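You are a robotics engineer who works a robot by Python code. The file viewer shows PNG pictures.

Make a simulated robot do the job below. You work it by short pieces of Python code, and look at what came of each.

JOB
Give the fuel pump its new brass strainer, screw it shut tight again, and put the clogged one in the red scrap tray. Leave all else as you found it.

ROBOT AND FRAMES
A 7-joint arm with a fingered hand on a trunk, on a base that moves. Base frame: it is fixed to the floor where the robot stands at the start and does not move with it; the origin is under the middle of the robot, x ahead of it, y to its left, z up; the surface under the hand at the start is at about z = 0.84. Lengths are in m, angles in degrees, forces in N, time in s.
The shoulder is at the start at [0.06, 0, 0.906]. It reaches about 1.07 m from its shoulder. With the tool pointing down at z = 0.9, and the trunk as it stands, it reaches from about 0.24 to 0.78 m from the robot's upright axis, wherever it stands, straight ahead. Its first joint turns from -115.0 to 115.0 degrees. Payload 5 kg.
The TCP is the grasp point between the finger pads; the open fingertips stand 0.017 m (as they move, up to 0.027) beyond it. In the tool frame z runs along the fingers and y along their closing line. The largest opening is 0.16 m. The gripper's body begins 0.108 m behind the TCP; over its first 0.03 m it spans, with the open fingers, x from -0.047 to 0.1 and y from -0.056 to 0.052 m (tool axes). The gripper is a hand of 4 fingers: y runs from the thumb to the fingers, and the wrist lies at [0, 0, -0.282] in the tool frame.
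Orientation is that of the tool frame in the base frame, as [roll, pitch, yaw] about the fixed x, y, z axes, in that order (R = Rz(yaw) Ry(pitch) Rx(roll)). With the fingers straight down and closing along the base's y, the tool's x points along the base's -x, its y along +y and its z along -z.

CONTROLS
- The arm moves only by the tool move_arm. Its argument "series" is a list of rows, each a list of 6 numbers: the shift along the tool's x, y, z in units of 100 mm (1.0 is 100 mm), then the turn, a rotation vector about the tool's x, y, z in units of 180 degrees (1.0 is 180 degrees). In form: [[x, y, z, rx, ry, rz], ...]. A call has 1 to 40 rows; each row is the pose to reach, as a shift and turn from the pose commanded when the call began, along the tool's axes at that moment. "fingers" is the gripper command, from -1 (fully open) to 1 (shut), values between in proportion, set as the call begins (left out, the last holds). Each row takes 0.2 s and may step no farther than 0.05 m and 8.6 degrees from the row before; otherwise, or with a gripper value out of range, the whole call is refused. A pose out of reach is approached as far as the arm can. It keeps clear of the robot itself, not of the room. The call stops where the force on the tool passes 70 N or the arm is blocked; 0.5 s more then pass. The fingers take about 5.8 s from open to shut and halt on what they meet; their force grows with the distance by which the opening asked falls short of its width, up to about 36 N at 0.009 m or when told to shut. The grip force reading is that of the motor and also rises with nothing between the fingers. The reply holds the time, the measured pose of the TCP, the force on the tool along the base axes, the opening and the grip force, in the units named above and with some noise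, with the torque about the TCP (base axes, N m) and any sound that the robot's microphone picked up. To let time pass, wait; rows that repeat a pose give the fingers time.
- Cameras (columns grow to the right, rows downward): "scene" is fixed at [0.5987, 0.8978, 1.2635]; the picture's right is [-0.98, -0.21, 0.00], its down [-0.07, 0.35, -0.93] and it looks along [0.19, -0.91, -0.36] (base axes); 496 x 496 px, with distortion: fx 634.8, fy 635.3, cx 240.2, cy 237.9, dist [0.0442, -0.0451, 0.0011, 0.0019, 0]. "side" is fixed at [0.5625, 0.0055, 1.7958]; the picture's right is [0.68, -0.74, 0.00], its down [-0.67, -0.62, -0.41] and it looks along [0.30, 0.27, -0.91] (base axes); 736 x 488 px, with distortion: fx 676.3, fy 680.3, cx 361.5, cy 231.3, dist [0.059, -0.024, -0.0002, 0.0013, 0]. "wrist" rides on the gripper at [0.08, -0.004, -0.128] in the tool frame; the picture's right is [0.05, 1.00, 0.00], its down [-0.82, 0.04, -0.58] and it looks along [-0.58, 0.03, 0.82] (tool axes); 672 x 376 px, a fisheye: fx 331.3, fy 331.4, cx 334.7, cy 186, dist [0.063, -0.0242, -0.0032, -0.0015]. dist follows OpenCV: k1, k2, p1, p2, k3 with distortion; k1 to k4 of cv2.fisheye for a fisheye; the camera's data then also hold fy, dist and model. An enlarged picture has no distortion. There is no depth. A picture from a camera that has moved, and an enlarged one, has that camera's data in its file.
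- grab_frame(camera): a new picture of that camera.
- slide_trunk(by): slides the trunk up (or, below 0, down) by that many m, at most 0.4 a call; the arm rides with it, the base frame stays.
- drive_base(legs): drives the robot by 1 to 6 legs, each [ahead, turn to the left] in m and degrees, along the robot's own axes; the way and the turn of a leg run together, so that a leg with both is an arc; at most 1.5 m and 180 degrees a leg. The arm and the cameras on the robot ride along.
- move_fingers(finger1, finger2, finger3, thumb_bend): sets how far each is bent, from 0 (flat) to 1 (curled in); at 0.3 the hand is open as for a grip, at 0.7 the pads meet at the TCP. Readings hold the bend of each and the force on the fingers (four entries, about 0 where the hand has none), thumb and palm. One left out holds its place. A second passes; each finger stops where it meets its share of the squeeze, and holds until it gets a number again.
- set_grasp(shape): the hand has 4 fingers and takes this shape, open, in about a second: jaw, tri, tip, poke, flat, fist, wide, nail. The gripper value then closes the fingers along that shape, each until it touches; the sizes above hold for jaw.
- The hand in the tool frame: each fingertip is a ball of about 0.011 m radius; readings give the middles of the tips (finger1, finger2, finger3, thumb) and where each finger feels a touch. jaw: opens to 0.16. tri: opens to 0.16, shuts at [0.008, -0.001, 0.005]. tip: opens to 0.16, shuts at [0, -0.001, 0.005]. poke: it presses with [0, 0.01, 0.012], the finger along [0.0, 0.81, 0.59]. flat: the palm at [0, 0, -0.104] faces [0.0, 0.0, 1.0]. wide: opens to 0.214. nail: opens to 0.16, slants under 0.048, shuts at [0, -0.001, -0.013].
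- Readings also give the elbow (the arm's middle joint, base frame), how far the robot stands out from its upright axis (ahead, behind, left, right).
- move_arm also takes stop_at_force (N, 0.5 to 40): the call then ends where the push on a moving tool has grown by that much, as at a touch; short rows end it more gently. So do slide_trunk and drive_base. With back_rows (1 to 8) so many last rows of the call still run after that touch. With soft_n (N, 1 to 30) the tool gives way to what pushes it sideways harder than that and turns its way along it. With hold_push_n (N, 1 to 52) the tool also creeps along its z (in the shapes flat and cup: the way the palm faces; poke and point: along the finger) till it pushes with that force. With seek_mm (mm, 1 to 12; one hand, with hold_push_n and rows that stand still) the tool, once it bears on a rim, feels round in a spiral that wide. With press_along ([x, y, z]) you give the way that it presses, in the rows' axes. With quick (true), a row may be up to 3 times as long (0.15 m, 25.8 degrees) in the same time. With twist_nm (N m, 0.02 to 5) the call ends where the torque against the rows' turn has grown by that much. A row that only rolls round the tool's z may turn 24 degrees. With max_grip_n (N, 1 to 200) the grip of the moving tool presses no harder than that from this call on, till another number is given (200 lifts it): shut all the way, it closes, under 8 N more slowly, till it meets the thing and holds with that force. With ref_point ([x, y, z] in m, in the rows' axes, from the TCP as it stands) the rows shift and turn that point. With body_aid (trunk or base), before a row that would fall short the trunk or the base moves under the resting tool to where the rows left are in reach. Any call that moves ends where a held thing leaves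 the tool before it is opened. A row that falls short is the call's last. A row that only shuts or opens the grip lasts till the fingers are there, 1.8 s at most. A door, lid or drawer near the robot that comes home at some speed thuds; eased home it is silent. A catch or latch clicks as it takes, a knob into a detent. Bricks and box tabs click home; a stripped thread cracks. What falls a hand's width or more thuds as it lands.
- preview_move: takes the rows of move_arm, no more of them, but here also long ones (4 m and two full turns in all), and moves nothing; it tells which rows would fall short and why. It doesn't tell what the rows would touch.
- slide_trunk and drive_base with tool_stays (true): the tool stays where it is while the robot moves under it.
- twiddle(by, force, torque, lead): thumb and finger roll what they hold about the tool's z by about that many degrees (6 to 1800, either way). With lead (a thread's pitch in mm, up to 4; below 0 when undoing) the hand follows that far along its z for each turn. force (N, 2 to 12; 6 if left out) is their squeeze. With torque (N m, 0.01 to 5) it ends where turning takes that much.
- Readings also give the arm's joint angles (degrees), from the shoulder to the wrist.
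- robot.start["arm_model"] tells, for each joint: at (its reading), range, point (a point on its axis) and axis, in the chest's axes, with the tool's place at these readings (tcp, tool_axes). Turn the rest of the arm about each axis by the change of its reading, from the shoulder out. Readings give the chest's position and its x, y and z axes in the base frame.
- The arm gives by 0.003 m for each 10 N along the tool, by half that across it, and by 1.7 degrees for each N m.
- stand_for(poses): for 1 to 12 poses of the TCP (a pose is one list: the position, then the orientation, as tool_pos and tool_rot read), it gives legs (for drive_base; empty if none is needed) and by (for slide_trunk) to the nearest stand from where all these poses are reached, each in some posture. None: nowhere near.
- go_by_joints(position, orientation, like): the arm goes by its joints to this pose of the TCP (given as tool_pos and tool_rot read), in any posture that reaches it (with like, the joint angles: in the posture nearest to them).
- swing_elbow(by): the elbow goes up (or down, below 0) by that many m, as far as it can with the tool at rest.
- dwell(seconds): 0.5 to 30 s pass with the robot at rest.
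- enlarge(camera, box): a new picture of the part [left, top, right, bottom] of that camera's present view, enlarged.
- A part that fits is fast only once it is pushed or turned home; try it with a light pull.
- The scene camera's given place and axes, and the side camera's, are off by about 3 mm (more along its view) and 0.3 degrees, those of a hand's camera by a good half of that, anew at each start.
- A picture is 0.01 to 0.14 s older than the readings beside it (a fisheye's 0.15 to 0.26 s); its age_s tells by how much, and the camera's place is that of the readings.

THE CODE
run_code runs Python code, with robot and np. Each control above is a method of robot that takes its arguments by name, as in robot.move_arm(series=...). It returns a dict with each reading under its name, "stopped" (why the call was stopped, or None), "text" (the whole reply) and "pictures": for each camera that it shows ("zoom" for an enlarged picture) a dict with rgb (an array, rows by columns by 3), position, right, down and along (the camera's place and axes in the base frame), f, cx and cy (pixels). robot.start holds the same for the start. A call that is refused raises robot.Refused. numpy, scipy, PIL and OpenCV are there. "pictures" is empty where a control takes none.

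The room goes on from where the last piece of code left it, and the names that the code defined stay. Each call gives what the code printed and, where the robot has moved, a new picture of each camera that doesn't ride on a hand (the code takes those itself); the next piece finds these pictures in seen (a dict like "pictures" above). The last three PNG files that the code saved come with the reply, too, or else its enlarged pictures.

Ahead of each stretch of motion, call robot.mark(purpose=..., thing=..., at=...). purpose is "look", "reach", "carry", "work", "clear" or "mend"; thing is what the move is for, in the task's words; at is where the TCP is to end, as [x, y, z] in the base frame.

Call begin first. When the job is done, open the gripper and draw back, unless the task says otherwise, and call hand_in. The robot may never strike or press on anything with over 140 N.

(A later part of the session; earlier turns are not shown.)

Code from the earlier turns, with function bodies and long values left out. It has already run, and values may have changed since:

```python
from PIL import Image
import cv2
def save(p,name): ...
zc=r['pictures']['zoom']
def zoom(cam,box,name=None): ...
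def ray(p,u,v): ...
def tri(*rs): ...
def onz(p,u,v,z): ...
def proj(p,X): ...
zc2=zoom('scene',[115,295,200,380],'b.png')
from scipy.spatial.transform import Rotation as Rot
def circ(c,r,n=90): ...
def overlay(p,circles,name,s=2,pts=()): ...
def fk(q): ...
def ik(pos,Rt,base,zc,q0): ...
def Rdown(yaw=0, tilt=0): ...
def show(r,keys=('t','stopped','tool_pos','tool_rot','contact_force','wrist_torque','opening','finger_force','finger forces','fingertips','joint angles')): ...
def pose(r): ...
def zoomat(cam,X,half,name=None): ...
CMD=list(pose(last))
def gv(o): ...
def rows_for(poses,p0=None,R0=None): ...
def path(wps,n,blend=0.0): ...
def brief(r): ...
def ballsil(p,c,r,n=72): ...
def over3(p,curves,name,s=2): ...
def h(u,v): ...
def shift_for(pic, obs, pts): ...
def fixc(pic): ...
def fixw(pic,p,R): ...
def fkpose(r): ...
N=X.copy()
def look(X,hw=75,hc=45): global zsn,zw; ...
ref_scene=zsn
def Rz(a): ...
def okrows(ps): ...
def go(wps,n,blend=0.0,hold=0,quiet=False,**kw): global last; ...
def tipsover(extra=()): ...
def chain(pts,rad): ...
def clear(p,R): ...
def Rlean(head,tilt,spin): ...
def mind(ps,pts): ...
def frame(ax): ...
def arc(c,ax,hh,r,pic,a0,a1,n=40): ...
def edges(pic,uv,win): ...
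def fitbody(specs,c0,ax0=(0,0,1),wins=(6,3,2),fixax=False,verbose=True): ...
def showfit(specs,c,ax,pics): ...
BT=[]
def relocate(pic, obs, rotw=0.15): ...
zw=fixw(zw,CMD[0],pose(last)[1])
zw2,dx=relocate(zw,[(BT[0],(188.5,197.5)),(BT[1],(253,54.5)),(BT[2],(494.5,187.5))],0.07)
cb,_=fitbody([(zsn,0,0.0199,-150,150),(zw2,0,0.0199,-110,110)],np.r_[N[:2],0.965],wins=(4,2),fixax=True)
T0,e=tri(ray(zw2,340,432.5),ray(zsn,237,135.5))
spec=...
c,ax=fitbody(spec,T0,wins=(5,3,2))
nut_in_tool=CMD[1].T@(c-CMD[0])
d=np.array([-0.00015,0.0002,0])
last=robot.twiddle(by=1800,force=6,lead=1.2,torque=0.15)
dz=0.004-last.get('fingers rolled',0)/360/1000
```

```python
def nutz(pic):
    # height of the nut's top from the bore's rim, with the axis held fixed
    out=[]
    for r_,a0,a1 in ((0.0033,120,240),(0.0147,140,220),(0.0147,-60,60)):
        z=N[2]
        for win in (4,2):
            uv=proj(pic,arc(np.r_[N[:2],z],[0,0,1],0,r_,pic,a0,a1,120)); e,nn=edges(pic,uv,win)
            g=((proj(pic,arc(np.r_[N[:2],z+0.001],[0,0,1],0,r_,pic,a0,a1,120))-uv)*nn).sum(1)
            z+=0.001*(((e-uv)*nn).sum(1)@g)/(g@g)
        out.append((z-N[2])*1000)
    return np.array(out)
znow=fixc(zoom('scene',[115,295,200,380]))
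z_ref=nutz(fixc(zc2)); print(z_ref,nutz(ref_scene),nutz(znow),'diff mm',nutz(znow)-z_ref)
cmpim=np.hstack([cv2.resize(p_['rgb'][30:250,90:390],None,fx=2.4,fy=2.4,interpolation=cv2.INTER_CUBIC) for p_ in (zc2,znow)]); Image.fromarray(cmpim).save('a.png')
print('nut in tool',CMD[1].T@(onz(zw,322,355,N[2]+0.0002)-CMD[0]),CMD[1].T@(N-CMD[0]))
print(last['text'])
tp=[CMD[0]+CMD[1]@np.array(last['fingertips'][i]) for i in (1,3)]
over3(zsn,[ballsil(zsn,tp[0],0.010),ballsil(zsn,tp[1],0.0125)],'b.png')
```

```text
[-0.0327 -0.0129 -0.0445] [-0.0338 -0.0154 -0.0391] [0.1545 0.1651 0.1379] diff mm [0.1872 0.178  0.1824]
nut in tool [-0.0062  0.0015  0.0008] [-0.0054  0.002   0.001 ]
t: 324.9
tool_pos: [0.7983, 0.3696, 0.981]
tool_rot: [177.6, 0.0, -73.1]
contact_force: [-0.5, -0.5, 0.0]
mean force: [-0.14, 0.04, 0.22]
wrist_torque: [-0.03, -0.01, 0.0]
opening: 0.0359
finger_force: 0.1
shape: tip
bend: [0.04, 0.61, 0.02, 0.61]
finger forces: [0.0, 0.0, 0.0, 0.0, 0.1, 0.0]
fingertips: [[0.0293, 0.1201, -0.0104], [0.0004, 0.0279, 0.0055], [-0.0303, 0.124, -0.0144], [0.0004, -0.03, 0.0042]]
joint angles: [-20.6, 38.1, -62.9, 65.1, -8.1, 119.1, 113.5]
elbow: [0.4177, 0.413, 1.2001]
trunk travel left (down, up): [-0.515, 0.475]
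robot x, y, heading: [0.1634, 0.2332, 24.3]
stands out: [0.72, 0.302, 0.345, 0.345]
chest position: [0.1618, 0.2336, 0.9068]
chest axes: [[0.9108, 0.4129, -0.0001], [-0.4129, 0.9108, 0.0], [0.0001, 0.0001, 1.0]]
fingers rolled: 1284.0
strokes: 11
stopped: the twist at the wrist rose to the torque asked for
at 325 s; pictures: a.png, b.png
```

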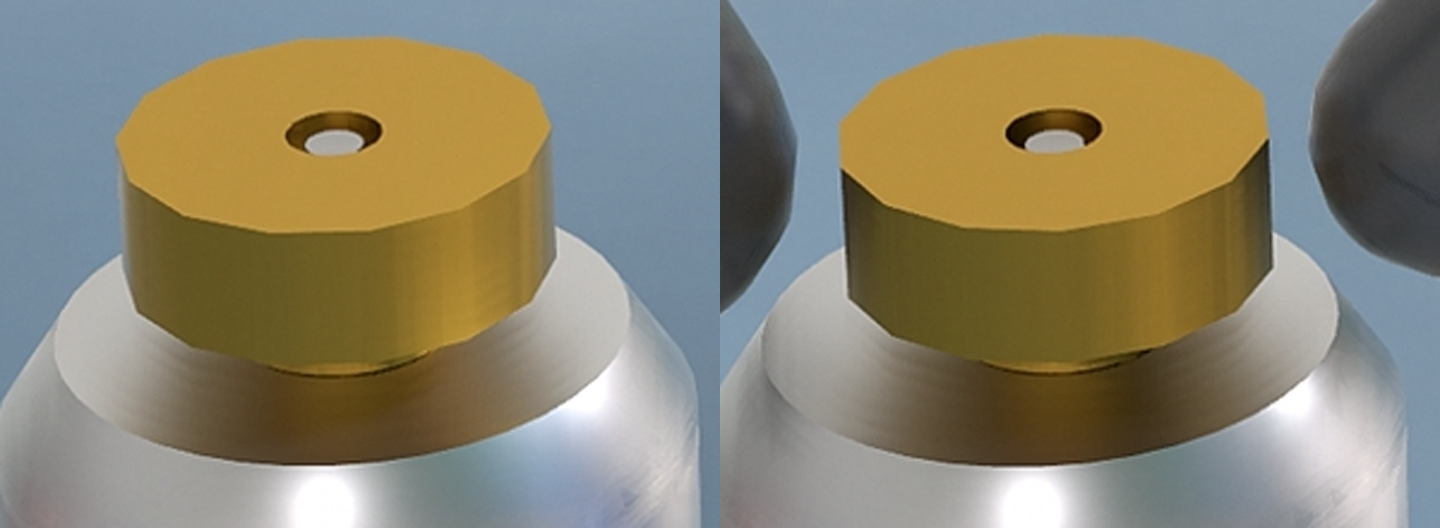

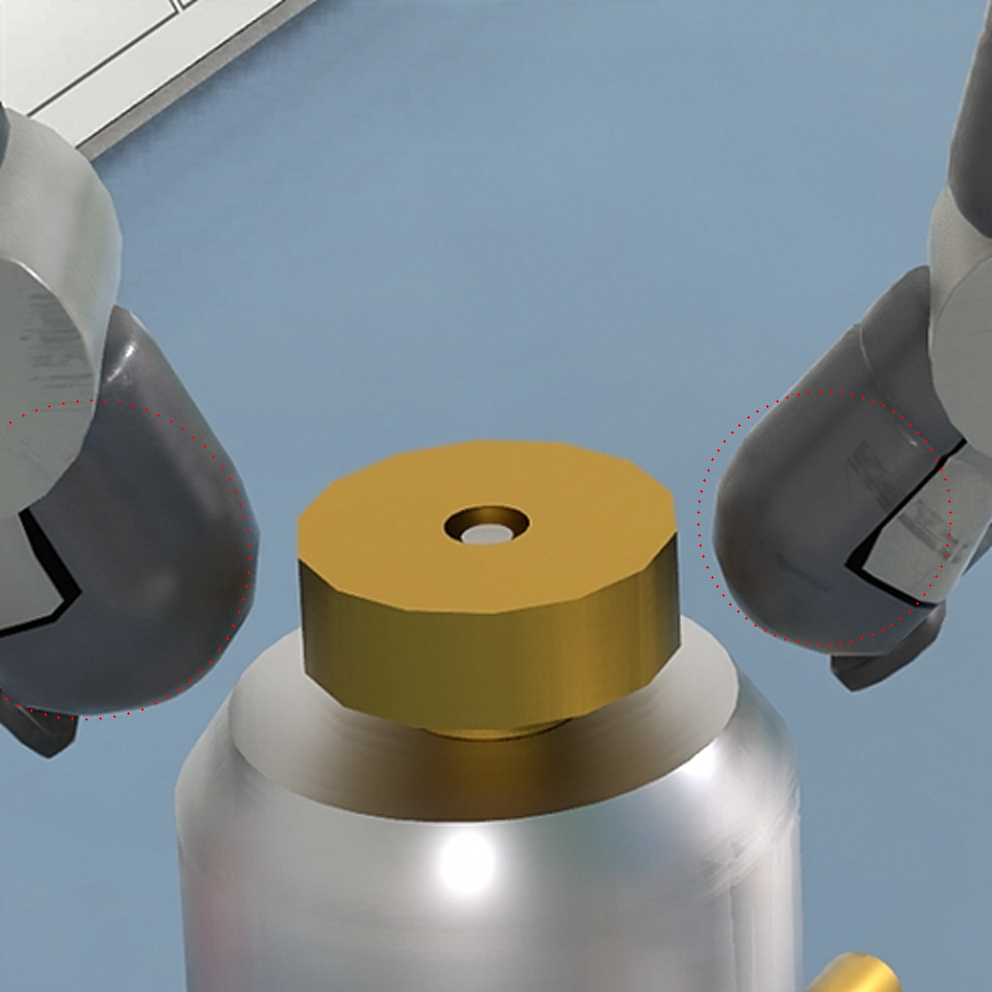

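```python
CMD[0]=N+[0,0,0.0002]-CMD[1]@[-0.0061,0.0015,0.0007]
robot.mark(purpose='work',thing='nut of the fuel pump (screw tight)',at=[N[0],N[1],0.9825])
PTN=N+[0,0,0.0026]
go([(PTN,Rdown(-235)),(PTN,Rdown(-160))],14,blend=0.003,hold=2,fingers=gv(0.04))
look(N,100,40); tipsover([circ(N+[0,0,.0002],0.015),circ(N+[0,0,.0002],0.0033,30)])
```

```text
t: 329.1
tool_pos: [0.7942, 0.3753, 0.9832]
tool_rot: [-179.8, 0.0, 20.1]
contact_force: [-0.4, 0.3, 0.3]
mean force: [0.13, -0.43, -0.02]
wrist_torque: [-0.04, 0.02, -0.01]
opening: 0.0397
finger_force: 0.0
bend: [0.02, 0.6, 0.02, 0.6]
finger forces: [0.0, 0.0, 0.1, 0.0, 0.0, 0.0]
fingertips: [[0.0303, 0.1229, -0.0134], [-0.0004, 0.0295, 0.0058], [-0.0303, 0.124, -0.0144], [-0.0004, -0.0329, 0.0041]]
joint angles: [-11.7, 28.0, -39.1, 68.5, -17.3, 108.3, 35.4]
joints allow a turn about the tool's z of: [200.0, -220.0]
--
at 329 s; pictures: scene, side, a.png, b.png
```

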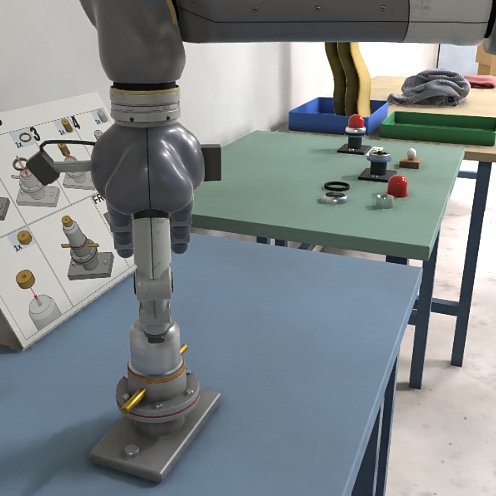

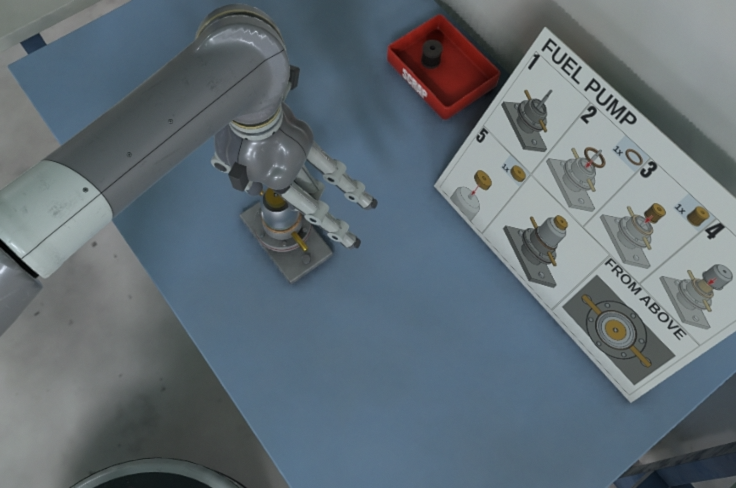

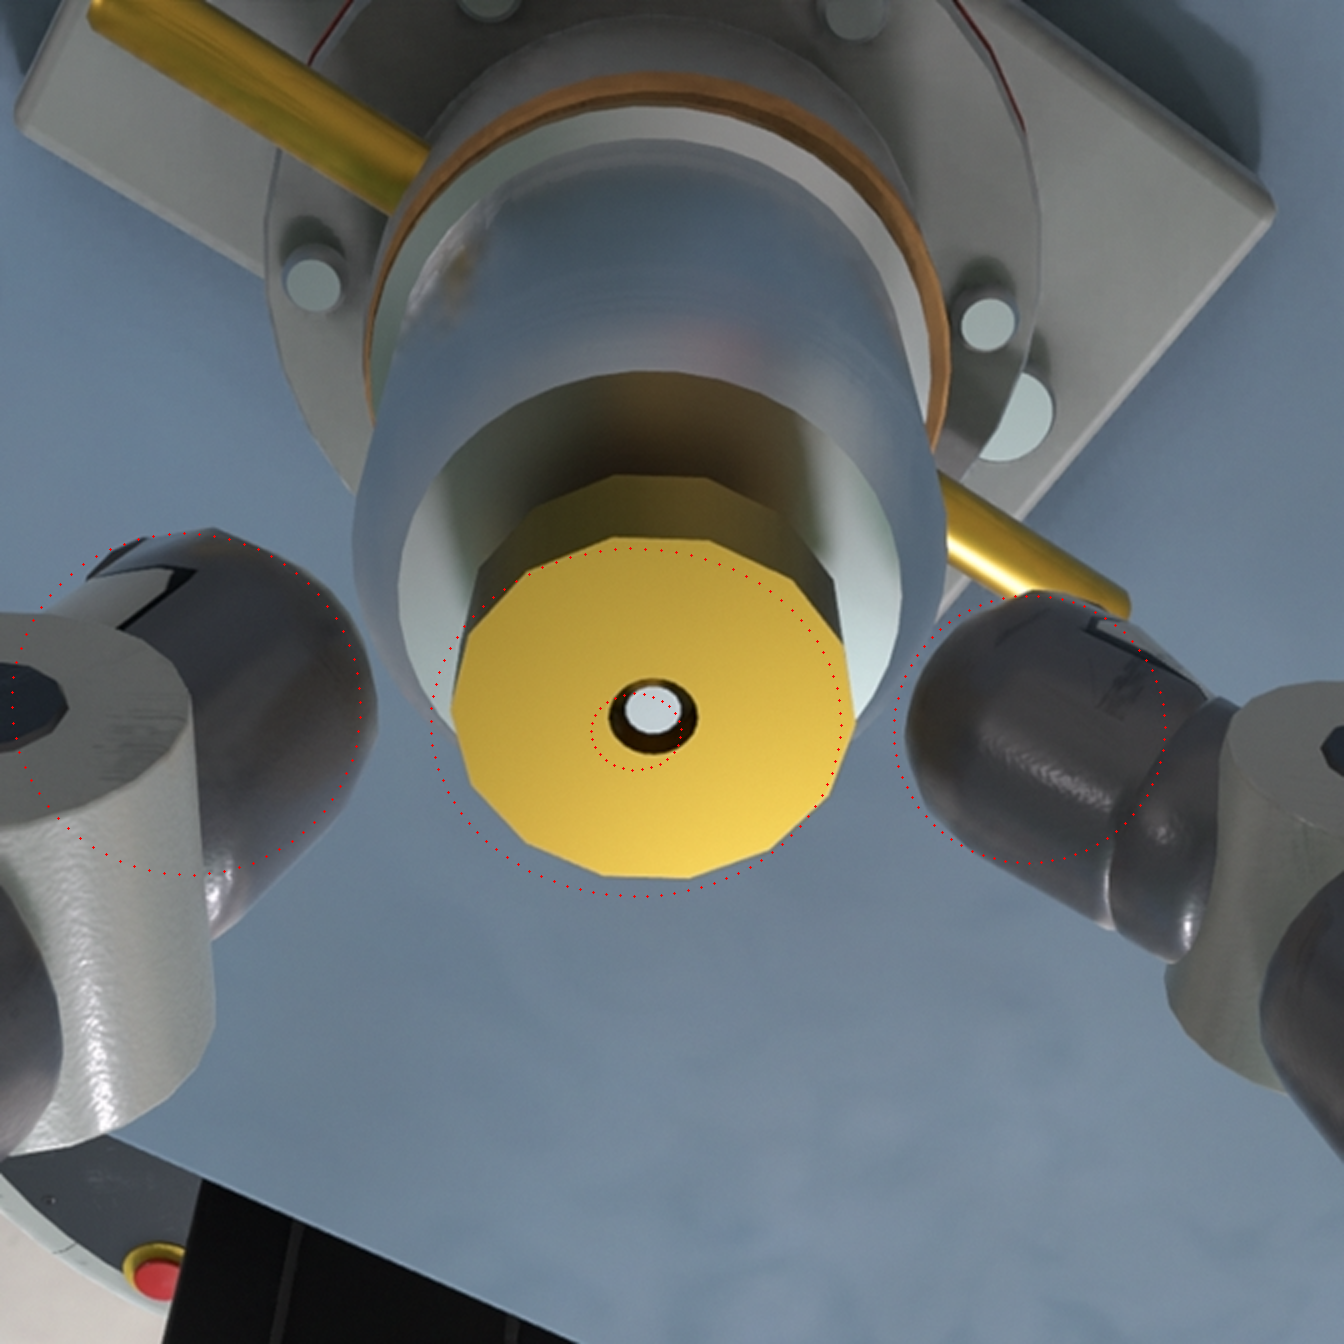

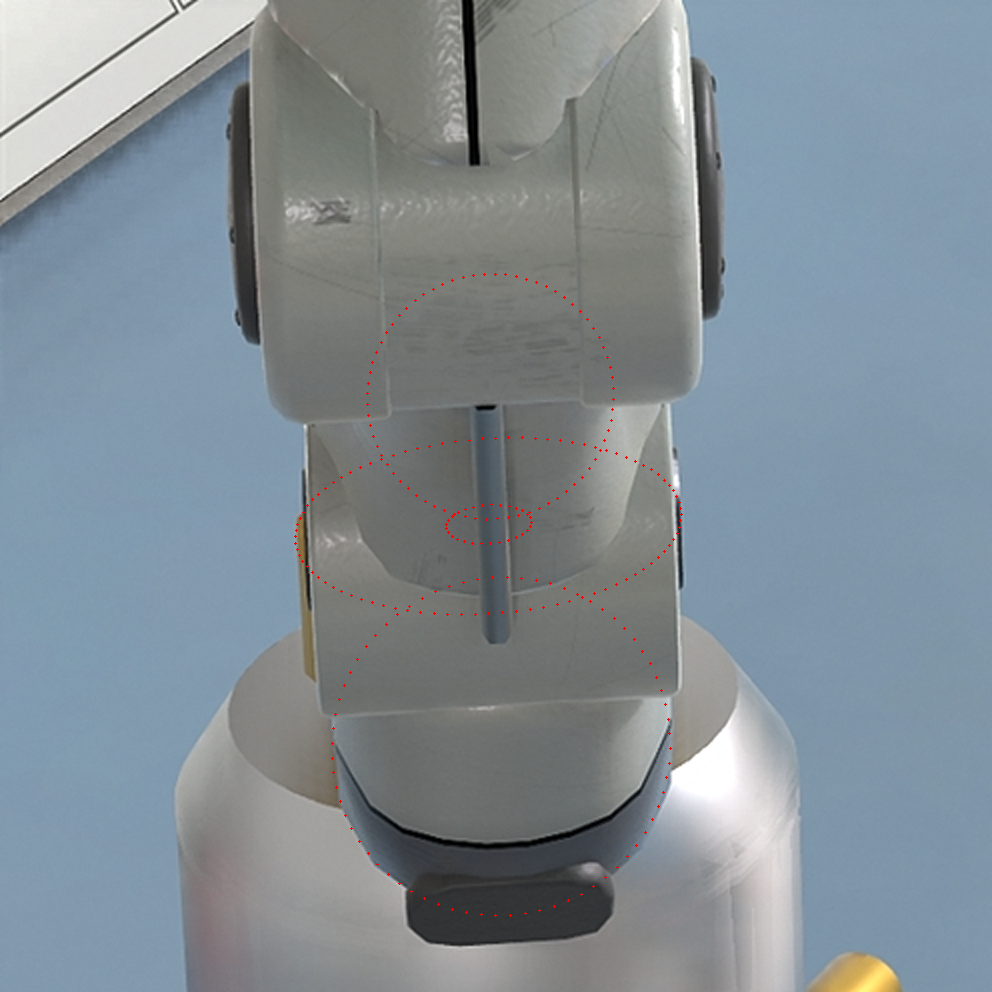

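```python
go([(CMD[0]+CMD[1]@[0.0007,0.001,0.0008],None)],2,hold=4,fingers=1,max_grip_n=13)
def turn(deg,step,tw,**kw):
    global last
    n=int(round(deg/step))
    rows=[[0,0,0.001*(k*step/360)/0.1,0,0,k*step/180] for k in range(1,n+1)]
    last=robot.move_arm(series=rows,twist_nm=tw,**kw); brief(last); CMD[:]=pose(last)
turn(96,3,0.22)
look(N,100,40)
znow=fixc(zoom('scene',[115,295,200,380])); print('diff mm',nutz(znow)-z_ref)
```

```text
t: 331.6
tool_pos: [0.7947, 0.3744, 0.9823]
tool_rot: [180.0, 0.0, 20.1]
contact_force: [-0.9, -0.1, 0.9]
mean force: [-1.59, 0.44, 0.29]
wrist_torque: [-0.13, -0.02, 0.03]
opening: 0.0231
finger_force: 12.8
bend: [0.23, 0.64, 0.27, 0.64]
finger forces: [0.0, 11.2, 0.1, 0.0, 11.7, 0.1]
fingertips: [[0.0295, 0.1007, 0.0032], [-0.0001, 0.0227, 0.0066], [-0.0291, 0.0957, 0.0035], [-0.0005, -0.0242, 0.0034]]
touch: [-, [-0.0036, 0.0182, 0.0141], -, [0.0003, -0.0138, 0.0032]]
joint angles: [-11.8, 28.1, -39.1, 68.6, -17.4, 108.1, 35.5]
joints allow a turn about the tool's z of: [200.0, -220.0]
--
t: 334.1
tool_pos: [0.7947, 0.3747, 0.9832]
tool_rot: [179.6, -0.3, 5.7]
contact_force: [-0.8, 0.7, -0.1]
wrist_torque: [-0.15, -0.05, 0.11]
opening: 0.0228
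finger_force: 12.7
bend: [0.25, 0.64, 0.27, 0.64]
finger forces: [0.0, 12.5, 0.1, 0.0, 11.4, 0.0]
fingertips: [[0.0296, 0.0967, 0.0035], [-0.0002, 0.0226, 0.0066], [-0.0291, 0.0957, 0.0035], [-0.0005, -0.0242, 0.0034]]
touch: [-, [-0.0046, 0.0203, 0.0172], -, [0.0004, -0.0144, 0.004]]
joint angles: [-13.8, 28.7, -42.4, 68.7, -16.1, 108.1, 49.0]
joints allow a turn about the tool's z of: [190.0, -240.0]
stopped in row 6: the torque grew by the amount asked; the commanded pose is now the measured one
--
diff mm [ 0.0847 -0.0478  0.1483]
at 334 s; pictures: scene, side, a.png, b.png
```

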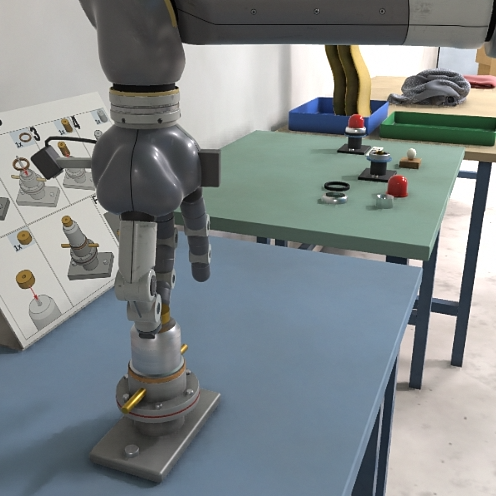

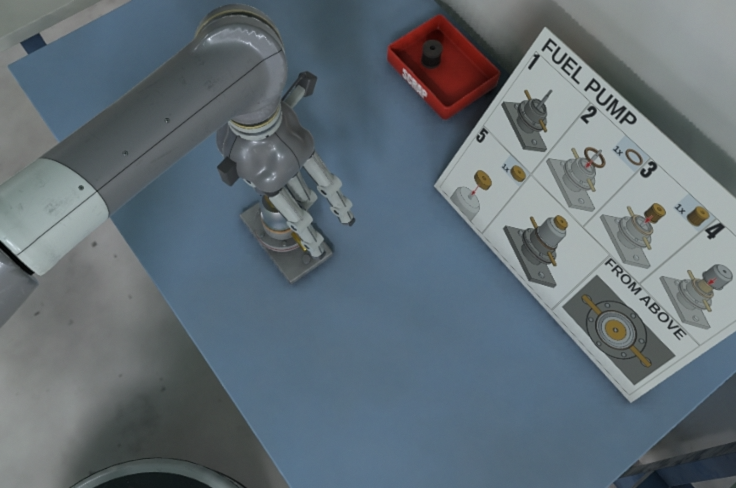

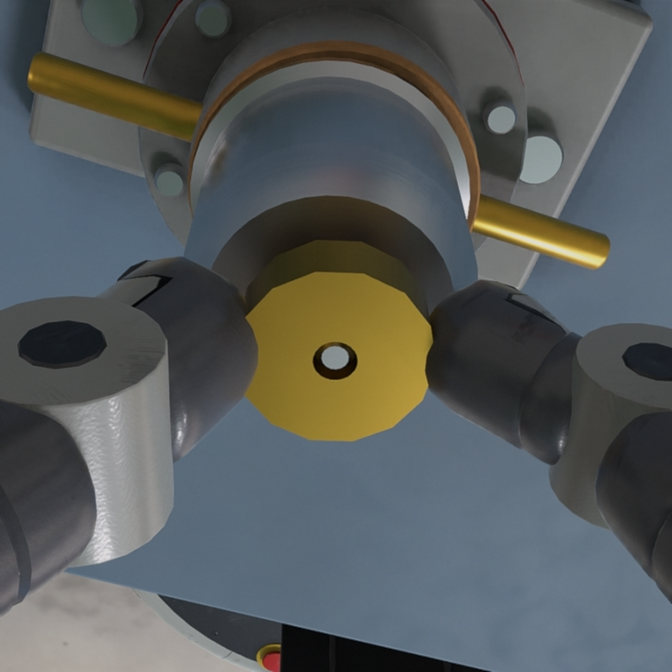

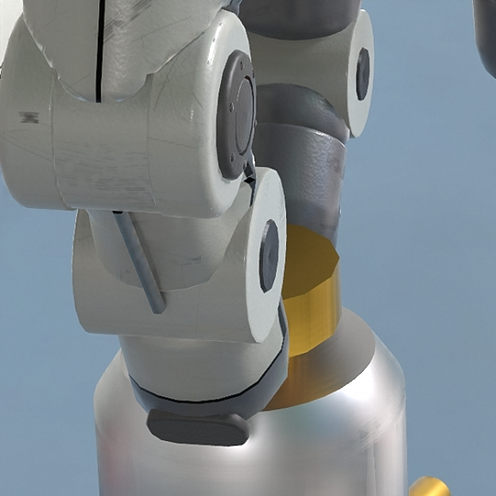

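```python
zq=fixw(zw,np.r_[CMD[0][:2],0.9825],CMD[1]); Xh=onz(zq,335,361,N[2]+0.00015)
CMD[0]=np.r_[CMD[0][:2],0.9825]+np.r_[(N-Xh)[:2],0]; print(CMD[0])
Rt=Rdown(-174.3)@Rot.from_euler('x',-5,degrees=True).as_matrix(); print('tool y',Rt[:,1])
Pt=N+[0,0,-0.0017]-Rt@[0,0,0.005]; print(Pt)
robot.mark(purpose='mend',thing='nut of the fuel pump (re-grip clear of the bowl)',at=list(Pt))
go([(CMD[0],None)],2,fingers=gv(0.036),quiet=True)
go([(Pt,Rt)],4,quiet=True)
go([(Pt,Rt)],1,hold=3,fingers=1,max_grip_n=12)
look(N,100,40)
print('nut in tool',CMD[1].T@(onz(zw,335,361,N[2])-CMD[0]))
tipsover([circ(N+[0,0,.0002],0.015),circ(N+[0,0,.0002],0.0033,30)])
```

```text
[0.7956 0.3748 0.9825]
tool y [ 0.0989 -0.9913  0.0872]
[0.7948 0.3746 0.9833]
t: 338.3
tool_pos: [0.7935, 0.3737, 0.9852]
tool_rot: [175.2, 0.1, 5.5]
contact_force: [-0.3, 0.3, 1.2]
mean force: [-0.07, -0.05, 0.27]
wrist_torque: [-0.01, -0.02, -0.03]
opening: 0.0219
finger_force: 12.0
bend: [0.14, 0.65, 0.18, 0.64]
finger forces: [0.0, 11.8, 0.0, 0.0, 11.9, 0.1]
fingertips: [[0.03, 0.1089, -0.0021], [-0.0004, 0.0214, 0.0063], [-0.0302, 0.1026, 0.0021], [0.0007, -0.0235, 0.0033]]
touch: [-, [-0.0001, 0.0132, 0.0062], -, [0.0004, -0.0148, 0.0048]]
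joint angles: [-15.9, 29.6, -43.2, 67.7, -20.1, 108.9, 50.4]
joints allow a turn about the tool's z of: [190.0, -240.0]
--
nut in tool [-0.0009  0.      0.0033]
at 338 s; pictures: scene, side, a.png, b.png
```

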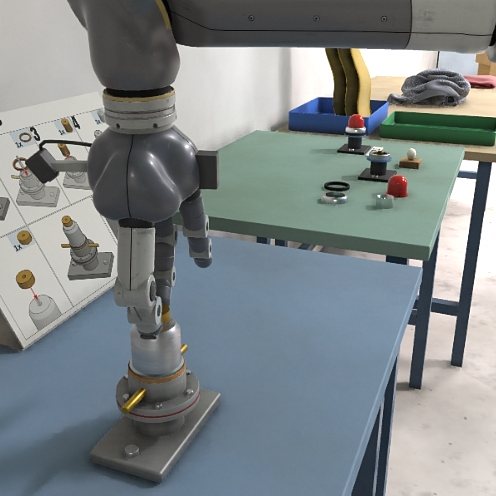

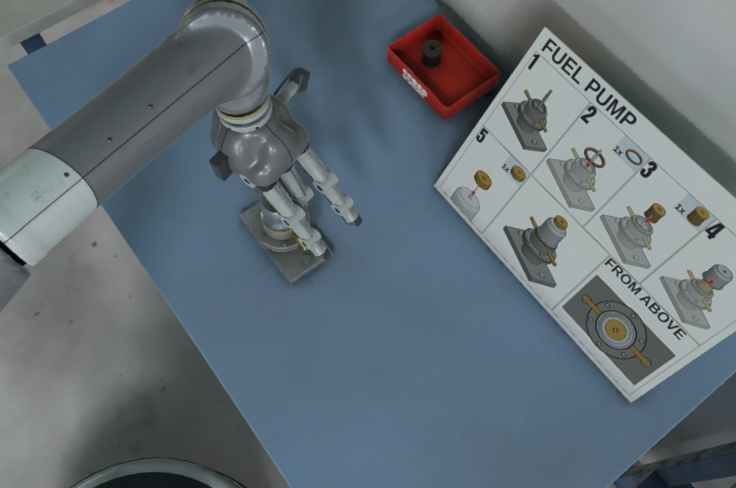

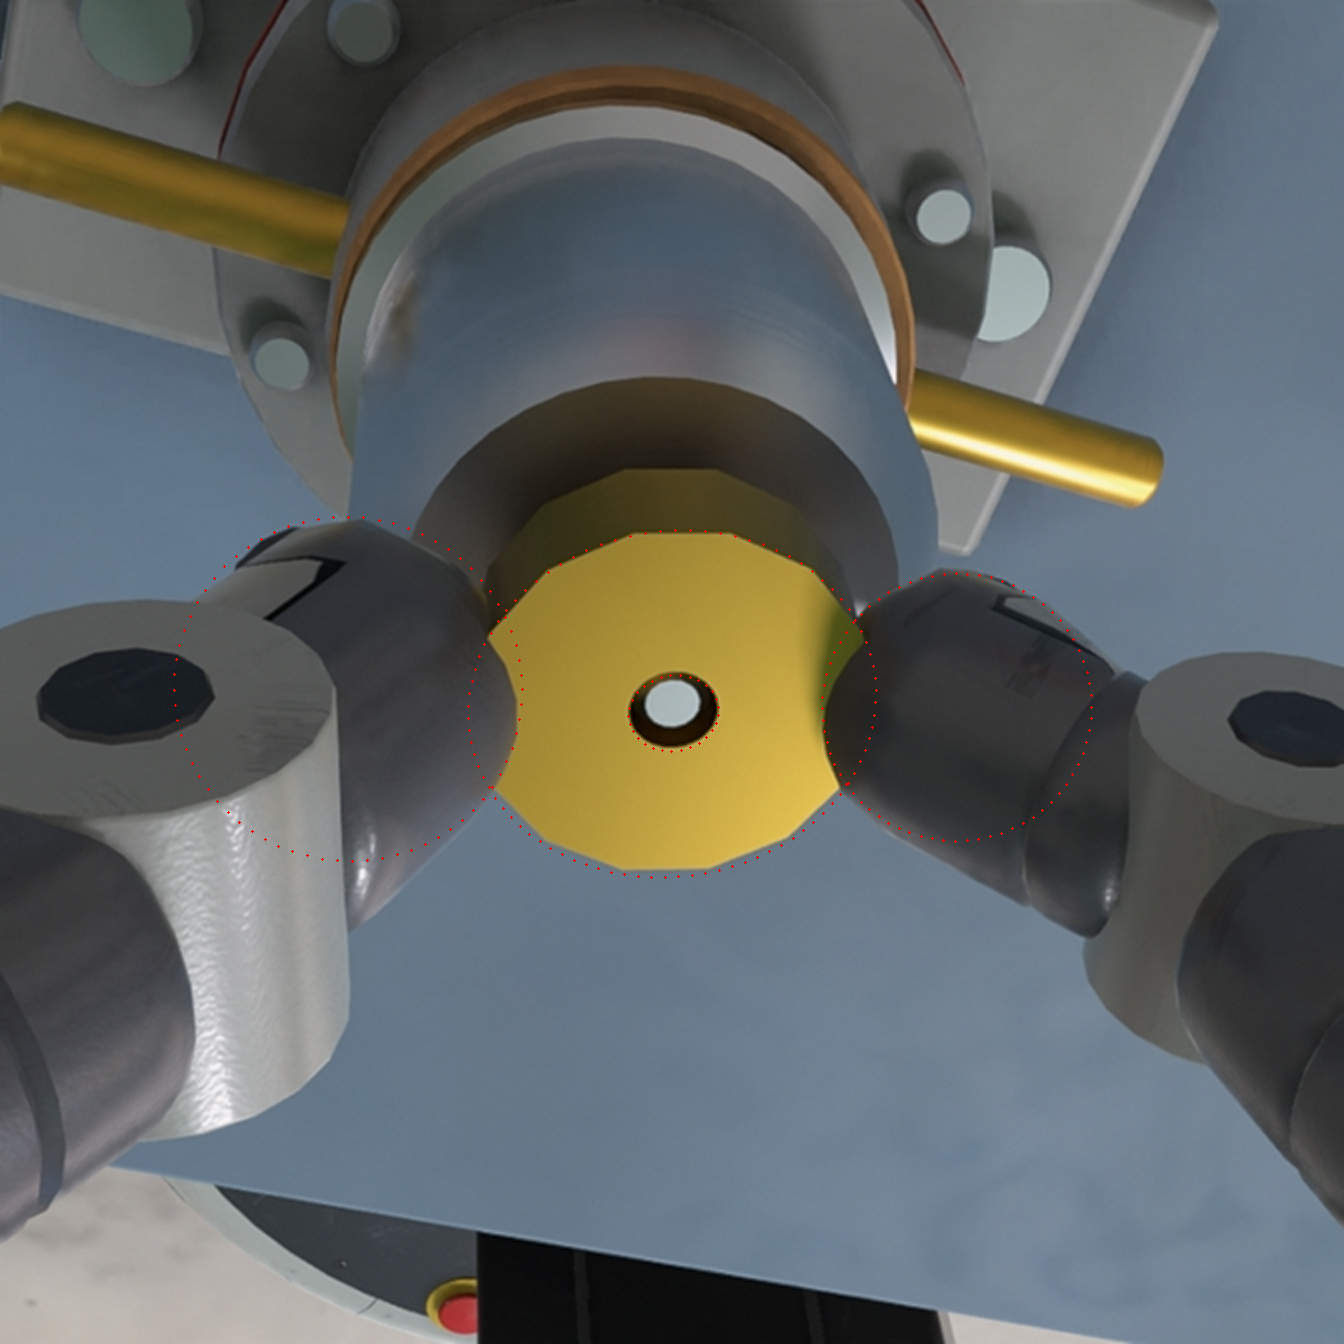

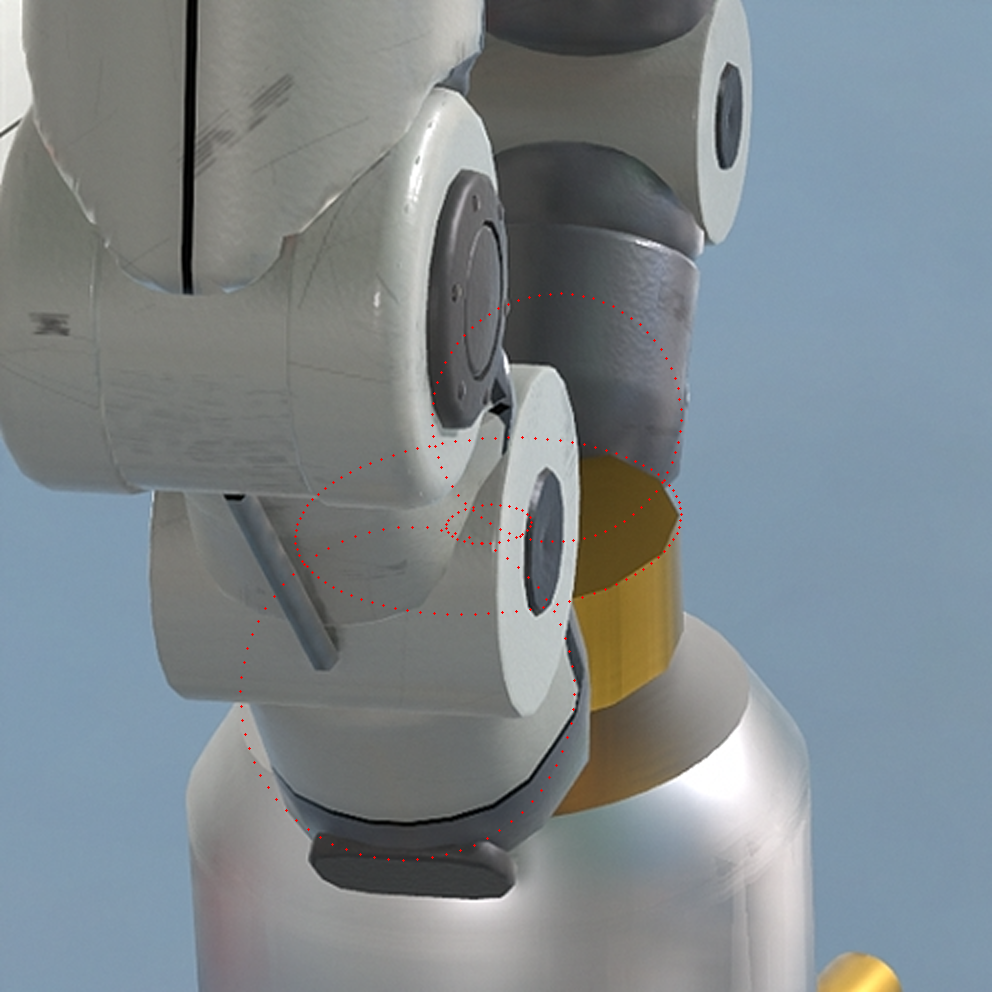

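```python
robot.mark(purpose='work',thing='nut of the fuel pump (screw tight)',at=list(CMD[0]))
def turnv(deg,step,tw,**kw):
    global last
    n=int(round(deg/step)); cen=CMD[0]+CMD[1]@[0.0003,0,0.005]
    ps=[(cen+Rz(-k*step)@(CMD[0]-cen)-[0,0,0.001*k*step/360],Rz(-k*step)@CMD[1]) for k in range(1,n+1)]
    last=robot.move_arm(series=rows_for(ps),twist_nm=tw,**kw); brief(last)
    CMD[:]=pose(last) if last['stopped'] else ps[-1]
turnv(99,3,0.22)
look(N,100,40)
znow=fixc(zoom('scene',[115,295,200,380])); print('diff mm',nutz(znow)-z_ref)
```

```text
t: 346.5
tool_pos: [0.7961, 0.3745, 0.9834]
tool_rot: [175.1, 0.1, -80.8]
contact_force: [-1.4, 0.4, -0.2]
wrist_torque: [0.01, -0.02, 0.17]
opening: 0.0216
finger_force: 12.2
bend: [0.14, 0.65, 0.19, 0.64]
finger forces: [0.1, 12.9, 0.1, 0.1, 12.4, 0.0]
fingertips: [[0.03, 0.1089, -0.0021], [-0.0004, 0.0214, 0.0063], [-0.0302, 0.1025, 0.0014], [0.0007, -0.0235, 0.0033]]
touch: [-, [-0.0004, 0.0142, 0.006], -, [0.0011, -0.0135, 0.0048]]
joint angles: [-18.9, 40.0, -62.9, 61.7, -10.5, 125.6, 117.8]
joints allow a turn about the tool's z of: [100.0, -320.0]
stopped in row 30: the torque grew by the amount asked; the commanded pose is now the measured one
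--
diff mm [-0.0589 -0.0494 -0.0423]
at 346 s; pictures: scene, side, a.png, b.png
```

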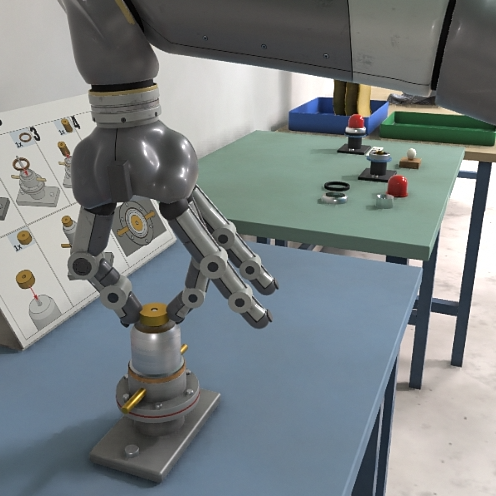

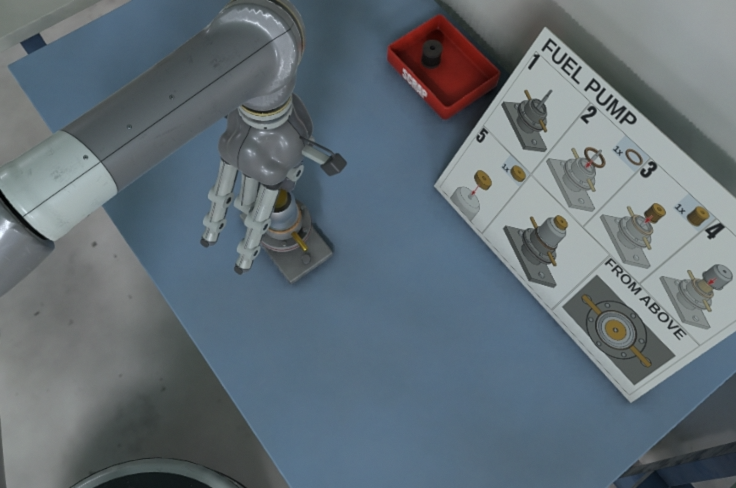

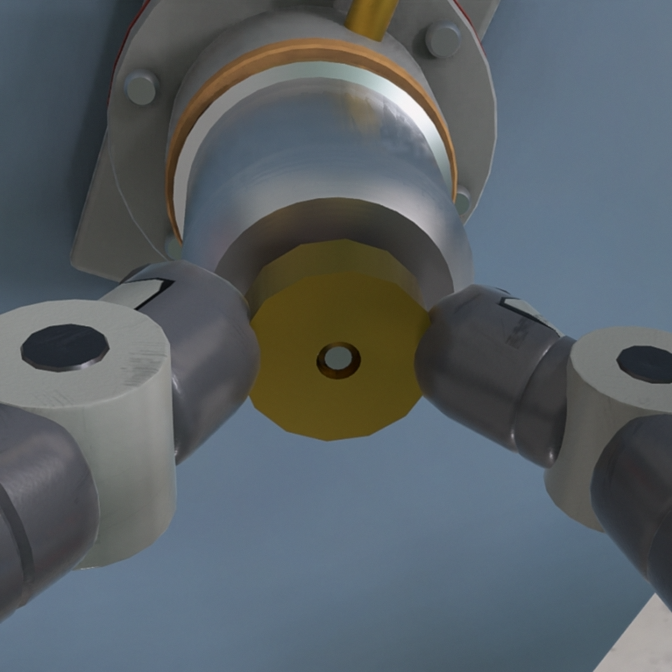

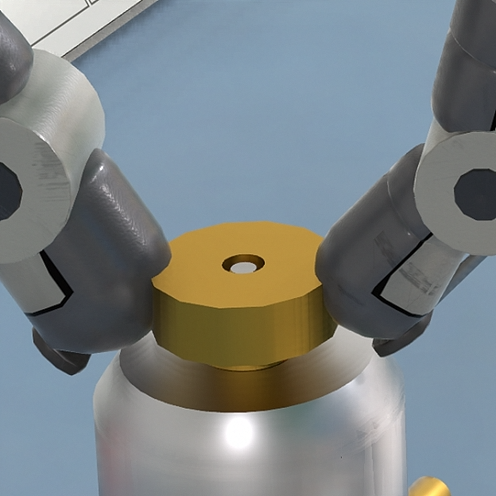

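```python
def phase(pic,z):
    P=[]
    for a0,a1 in ((-50,50),(140,220)):
        uv=proj(pic,arc(np.r_[N[:2],z],[0,0,1],0,0.0147,pic,a0,a1,200)); e,_=edges(pic,uv,3)
        P+= [onz(pic,u,v,z)-N for u,v in e]
    P=np.array(P); th=np.degrees(np.arctan2(P[:,1],P[:,0])); rr=np.hypot(P[:,0],P[:,1]); w_=360/14
    best=[]
    for ph in np.arange(0,w_,0.25):
        m=0.015*np.cos(np.pi/14)/np.cos(np.radians((th-ph)%w_-w_/2)); A_=np.c_[np.ones(len(th)),np.cos(np.radians(th)),np.sin(np.radians(th))]
        d_=rr-m; d_=d_-A_@np.linalg.lstsq(A_,d_,rcond=None)[0]; best.append((np.abs(d_).mean(),ph))
    return min(best)
print('phase start',phase(fixc(zc2),N[2]),'now',phase(znow,N[2]))
turnv(12,1.5,0.12)
znow=fixc(zoom('scene',[115,295,200,380],'b.png')); print('diff mm',nutz(znow)-z_ref,phase(znow,N[2]))
```

```text
phase start (np.float64(5.4484457593155996e-05), np.float64(15.25)) now (np.float64(5.6928175107280965e-05), np.float64(17.75))
t: 349.5
tool_pos: [0.7961, 0.3747, 0.9834]
tool_rot: [175.0, 0.3, -92.6]
contact_force: [-0.9, 0.3, 0.2]
wrist_torque: [0.01, -0.05, 0.2]
opening: 0.0217
finger_force: 12.1
bend: [0.14, 0.65, 0.19, 0.64]
finger forces: [0.0, 13.4, 0.0, 0.0, 13.1, 0.0]
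fingertips: [[0.03, 0.1089, -0.0021], [-0.0004, 0.0214, 0.0063], [-0.0302, 0.1025, 0.0014], [0.0007, -0.0235, 0.0033]]
touch: [-, [-0.0005, 0.0144, 0.0057], -, [0.0026, -0.0154, 0.0052]]
joint angles: [-19.5, 41.3, -66.1, 61.8, -8.4, 127.4, 126.7]
joints allow a turn about the tool's z of: [80.0, -330.0]
--
diff mm [-0.0724 -0.0644 -0.0482] (np.float64(6.981238632255697e-05), np.float64(10.75))
at 350 s; pictures: scene, side, b.png
```

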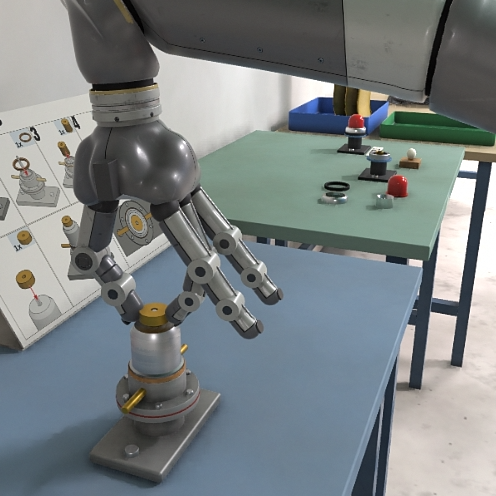

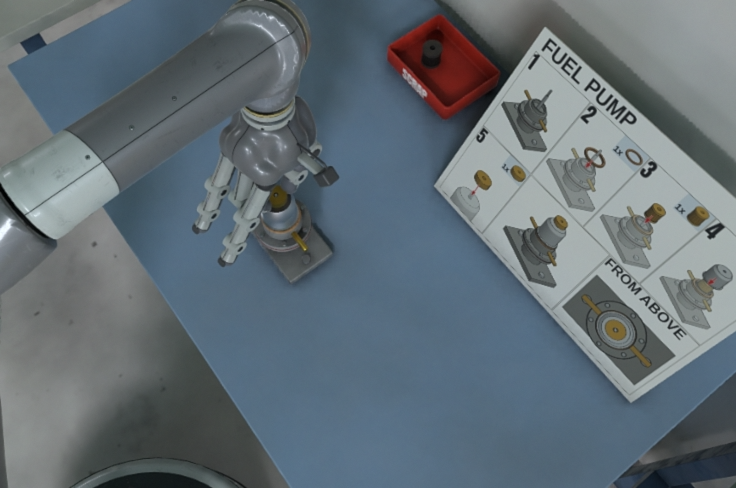

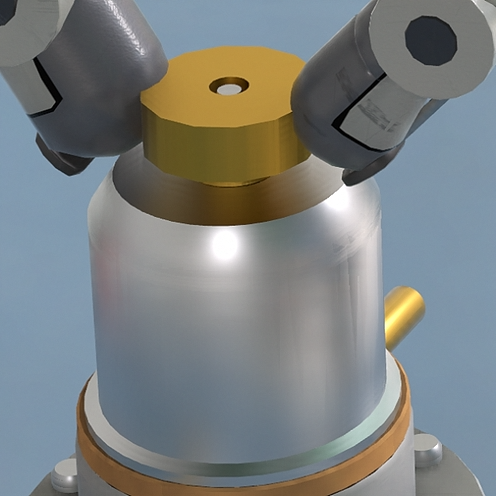

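```python
robot.mark(purpose='clear',thing='nut of the fuel pump',at=[0.72,0.36,1.11])
go([(CMD[0],None)],2,fingers=gv(0.05),quiet=True)
go([(CMD[0]+[0,0,0.07],None),([0.72,0.36,1.11],Rdown(-255))],14,blend=0.015,fingers=-1)
znow=fixc(zoom('scene',[115,295,200,380])); print('diff mm',nutz(znow)-z_ref,phase(znow,N[2]))
Image.fromarray(np.hstack([zc2['rgb'],znow['rgb']])).save('a.png')
Image.fromarray(np.hstack([zc['rgb'],zoom('scene',[70,290,260,490])['rgb']])).save('b.png')
zoom('side',[380,5,510,125],'c.png');
```

```text
t: 354.2
tool_pos: [0.7193, 0.3606, 1.111]
tool_rot: [180.0, 0.0, -75.3]
contact_force: [-0.2, 0.2, -0.3]
wrist_torque: [0.03, -0.01, 0.01]
opening: 0.1597
finger_force: 0.2
bend: [0.02, 0.3, 0.02, 0.3]
finger forces: [0.0, 0.0, 0.1, 0.1, 0.1, 0.0]
fingertips: [[0.0297, 0.1238, -0.0147], [0.0004, 0.0903, 0.0051], [-0.0297, 0.1235, -0.0146], [0.0, -0.0927, 0.004]]
joint angles: [-27.5, 23.3, -63.5, 63.1, -27.4, 132.8, 112.8]
joints allow a turn about the tool's z of: [100.0, -300.0]
--
diff mm [-0.0851 -0.0836 -0.0767] (np.float64(5.770570825173209e-05), np.float64(9.25))
at 354 s; pictures: scene, side, a.png, b.png, c.png
```

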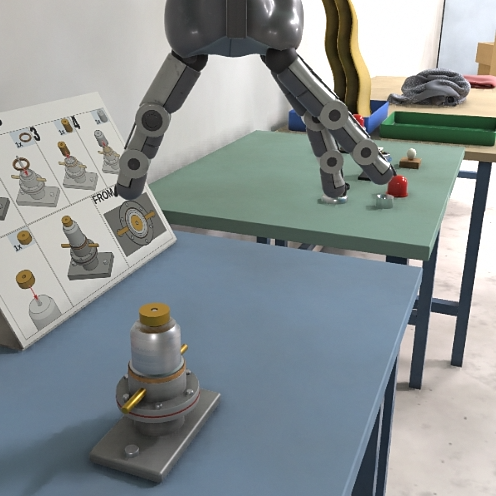

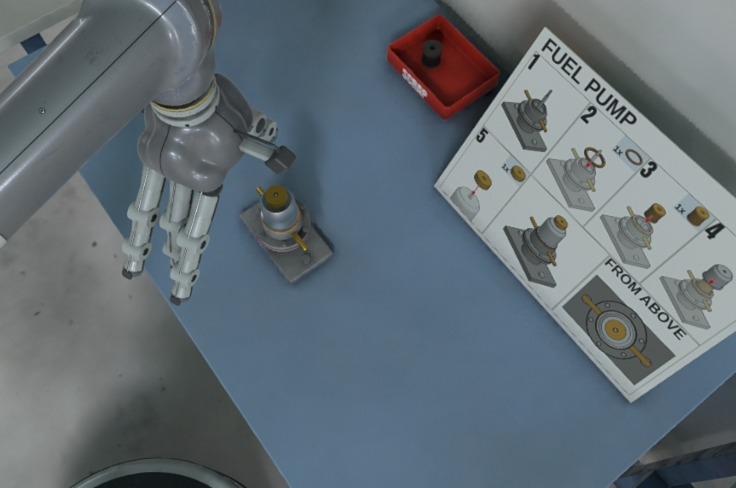

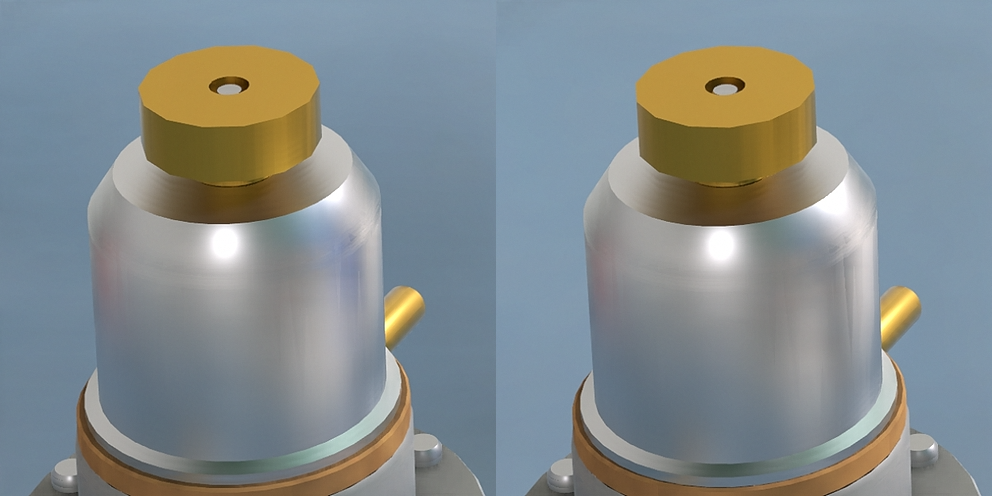

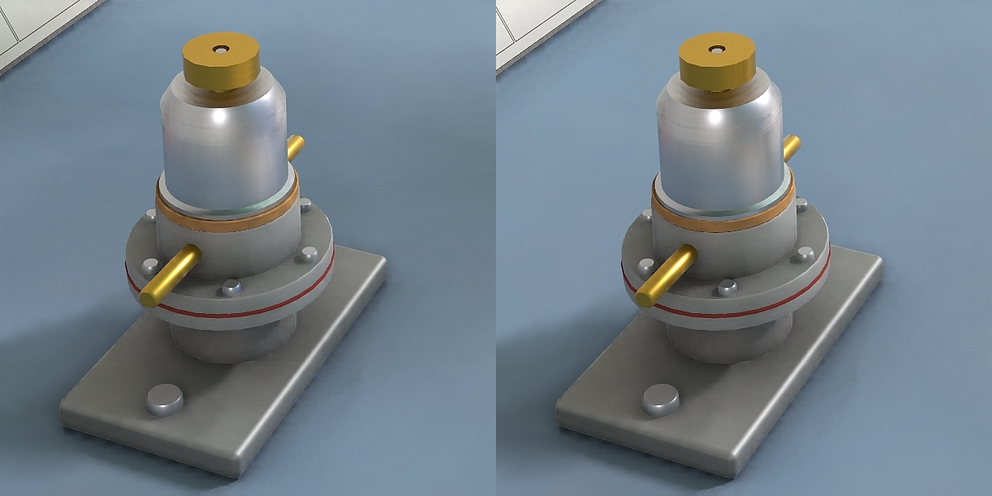

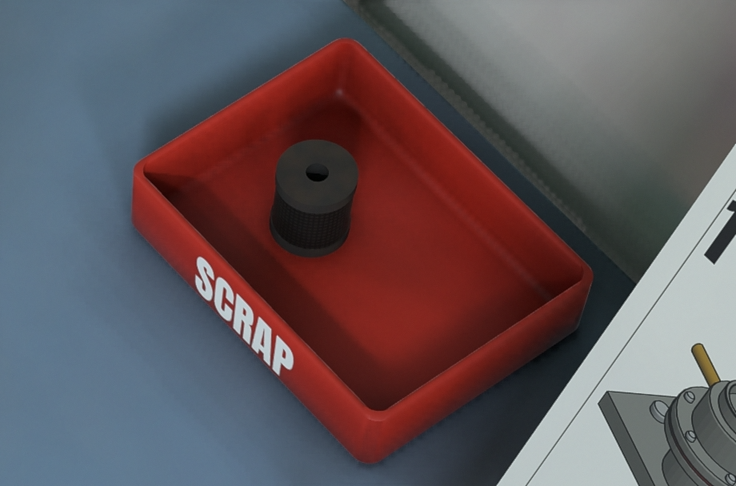

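Request:
hand_in()

```text
Handed in.
```

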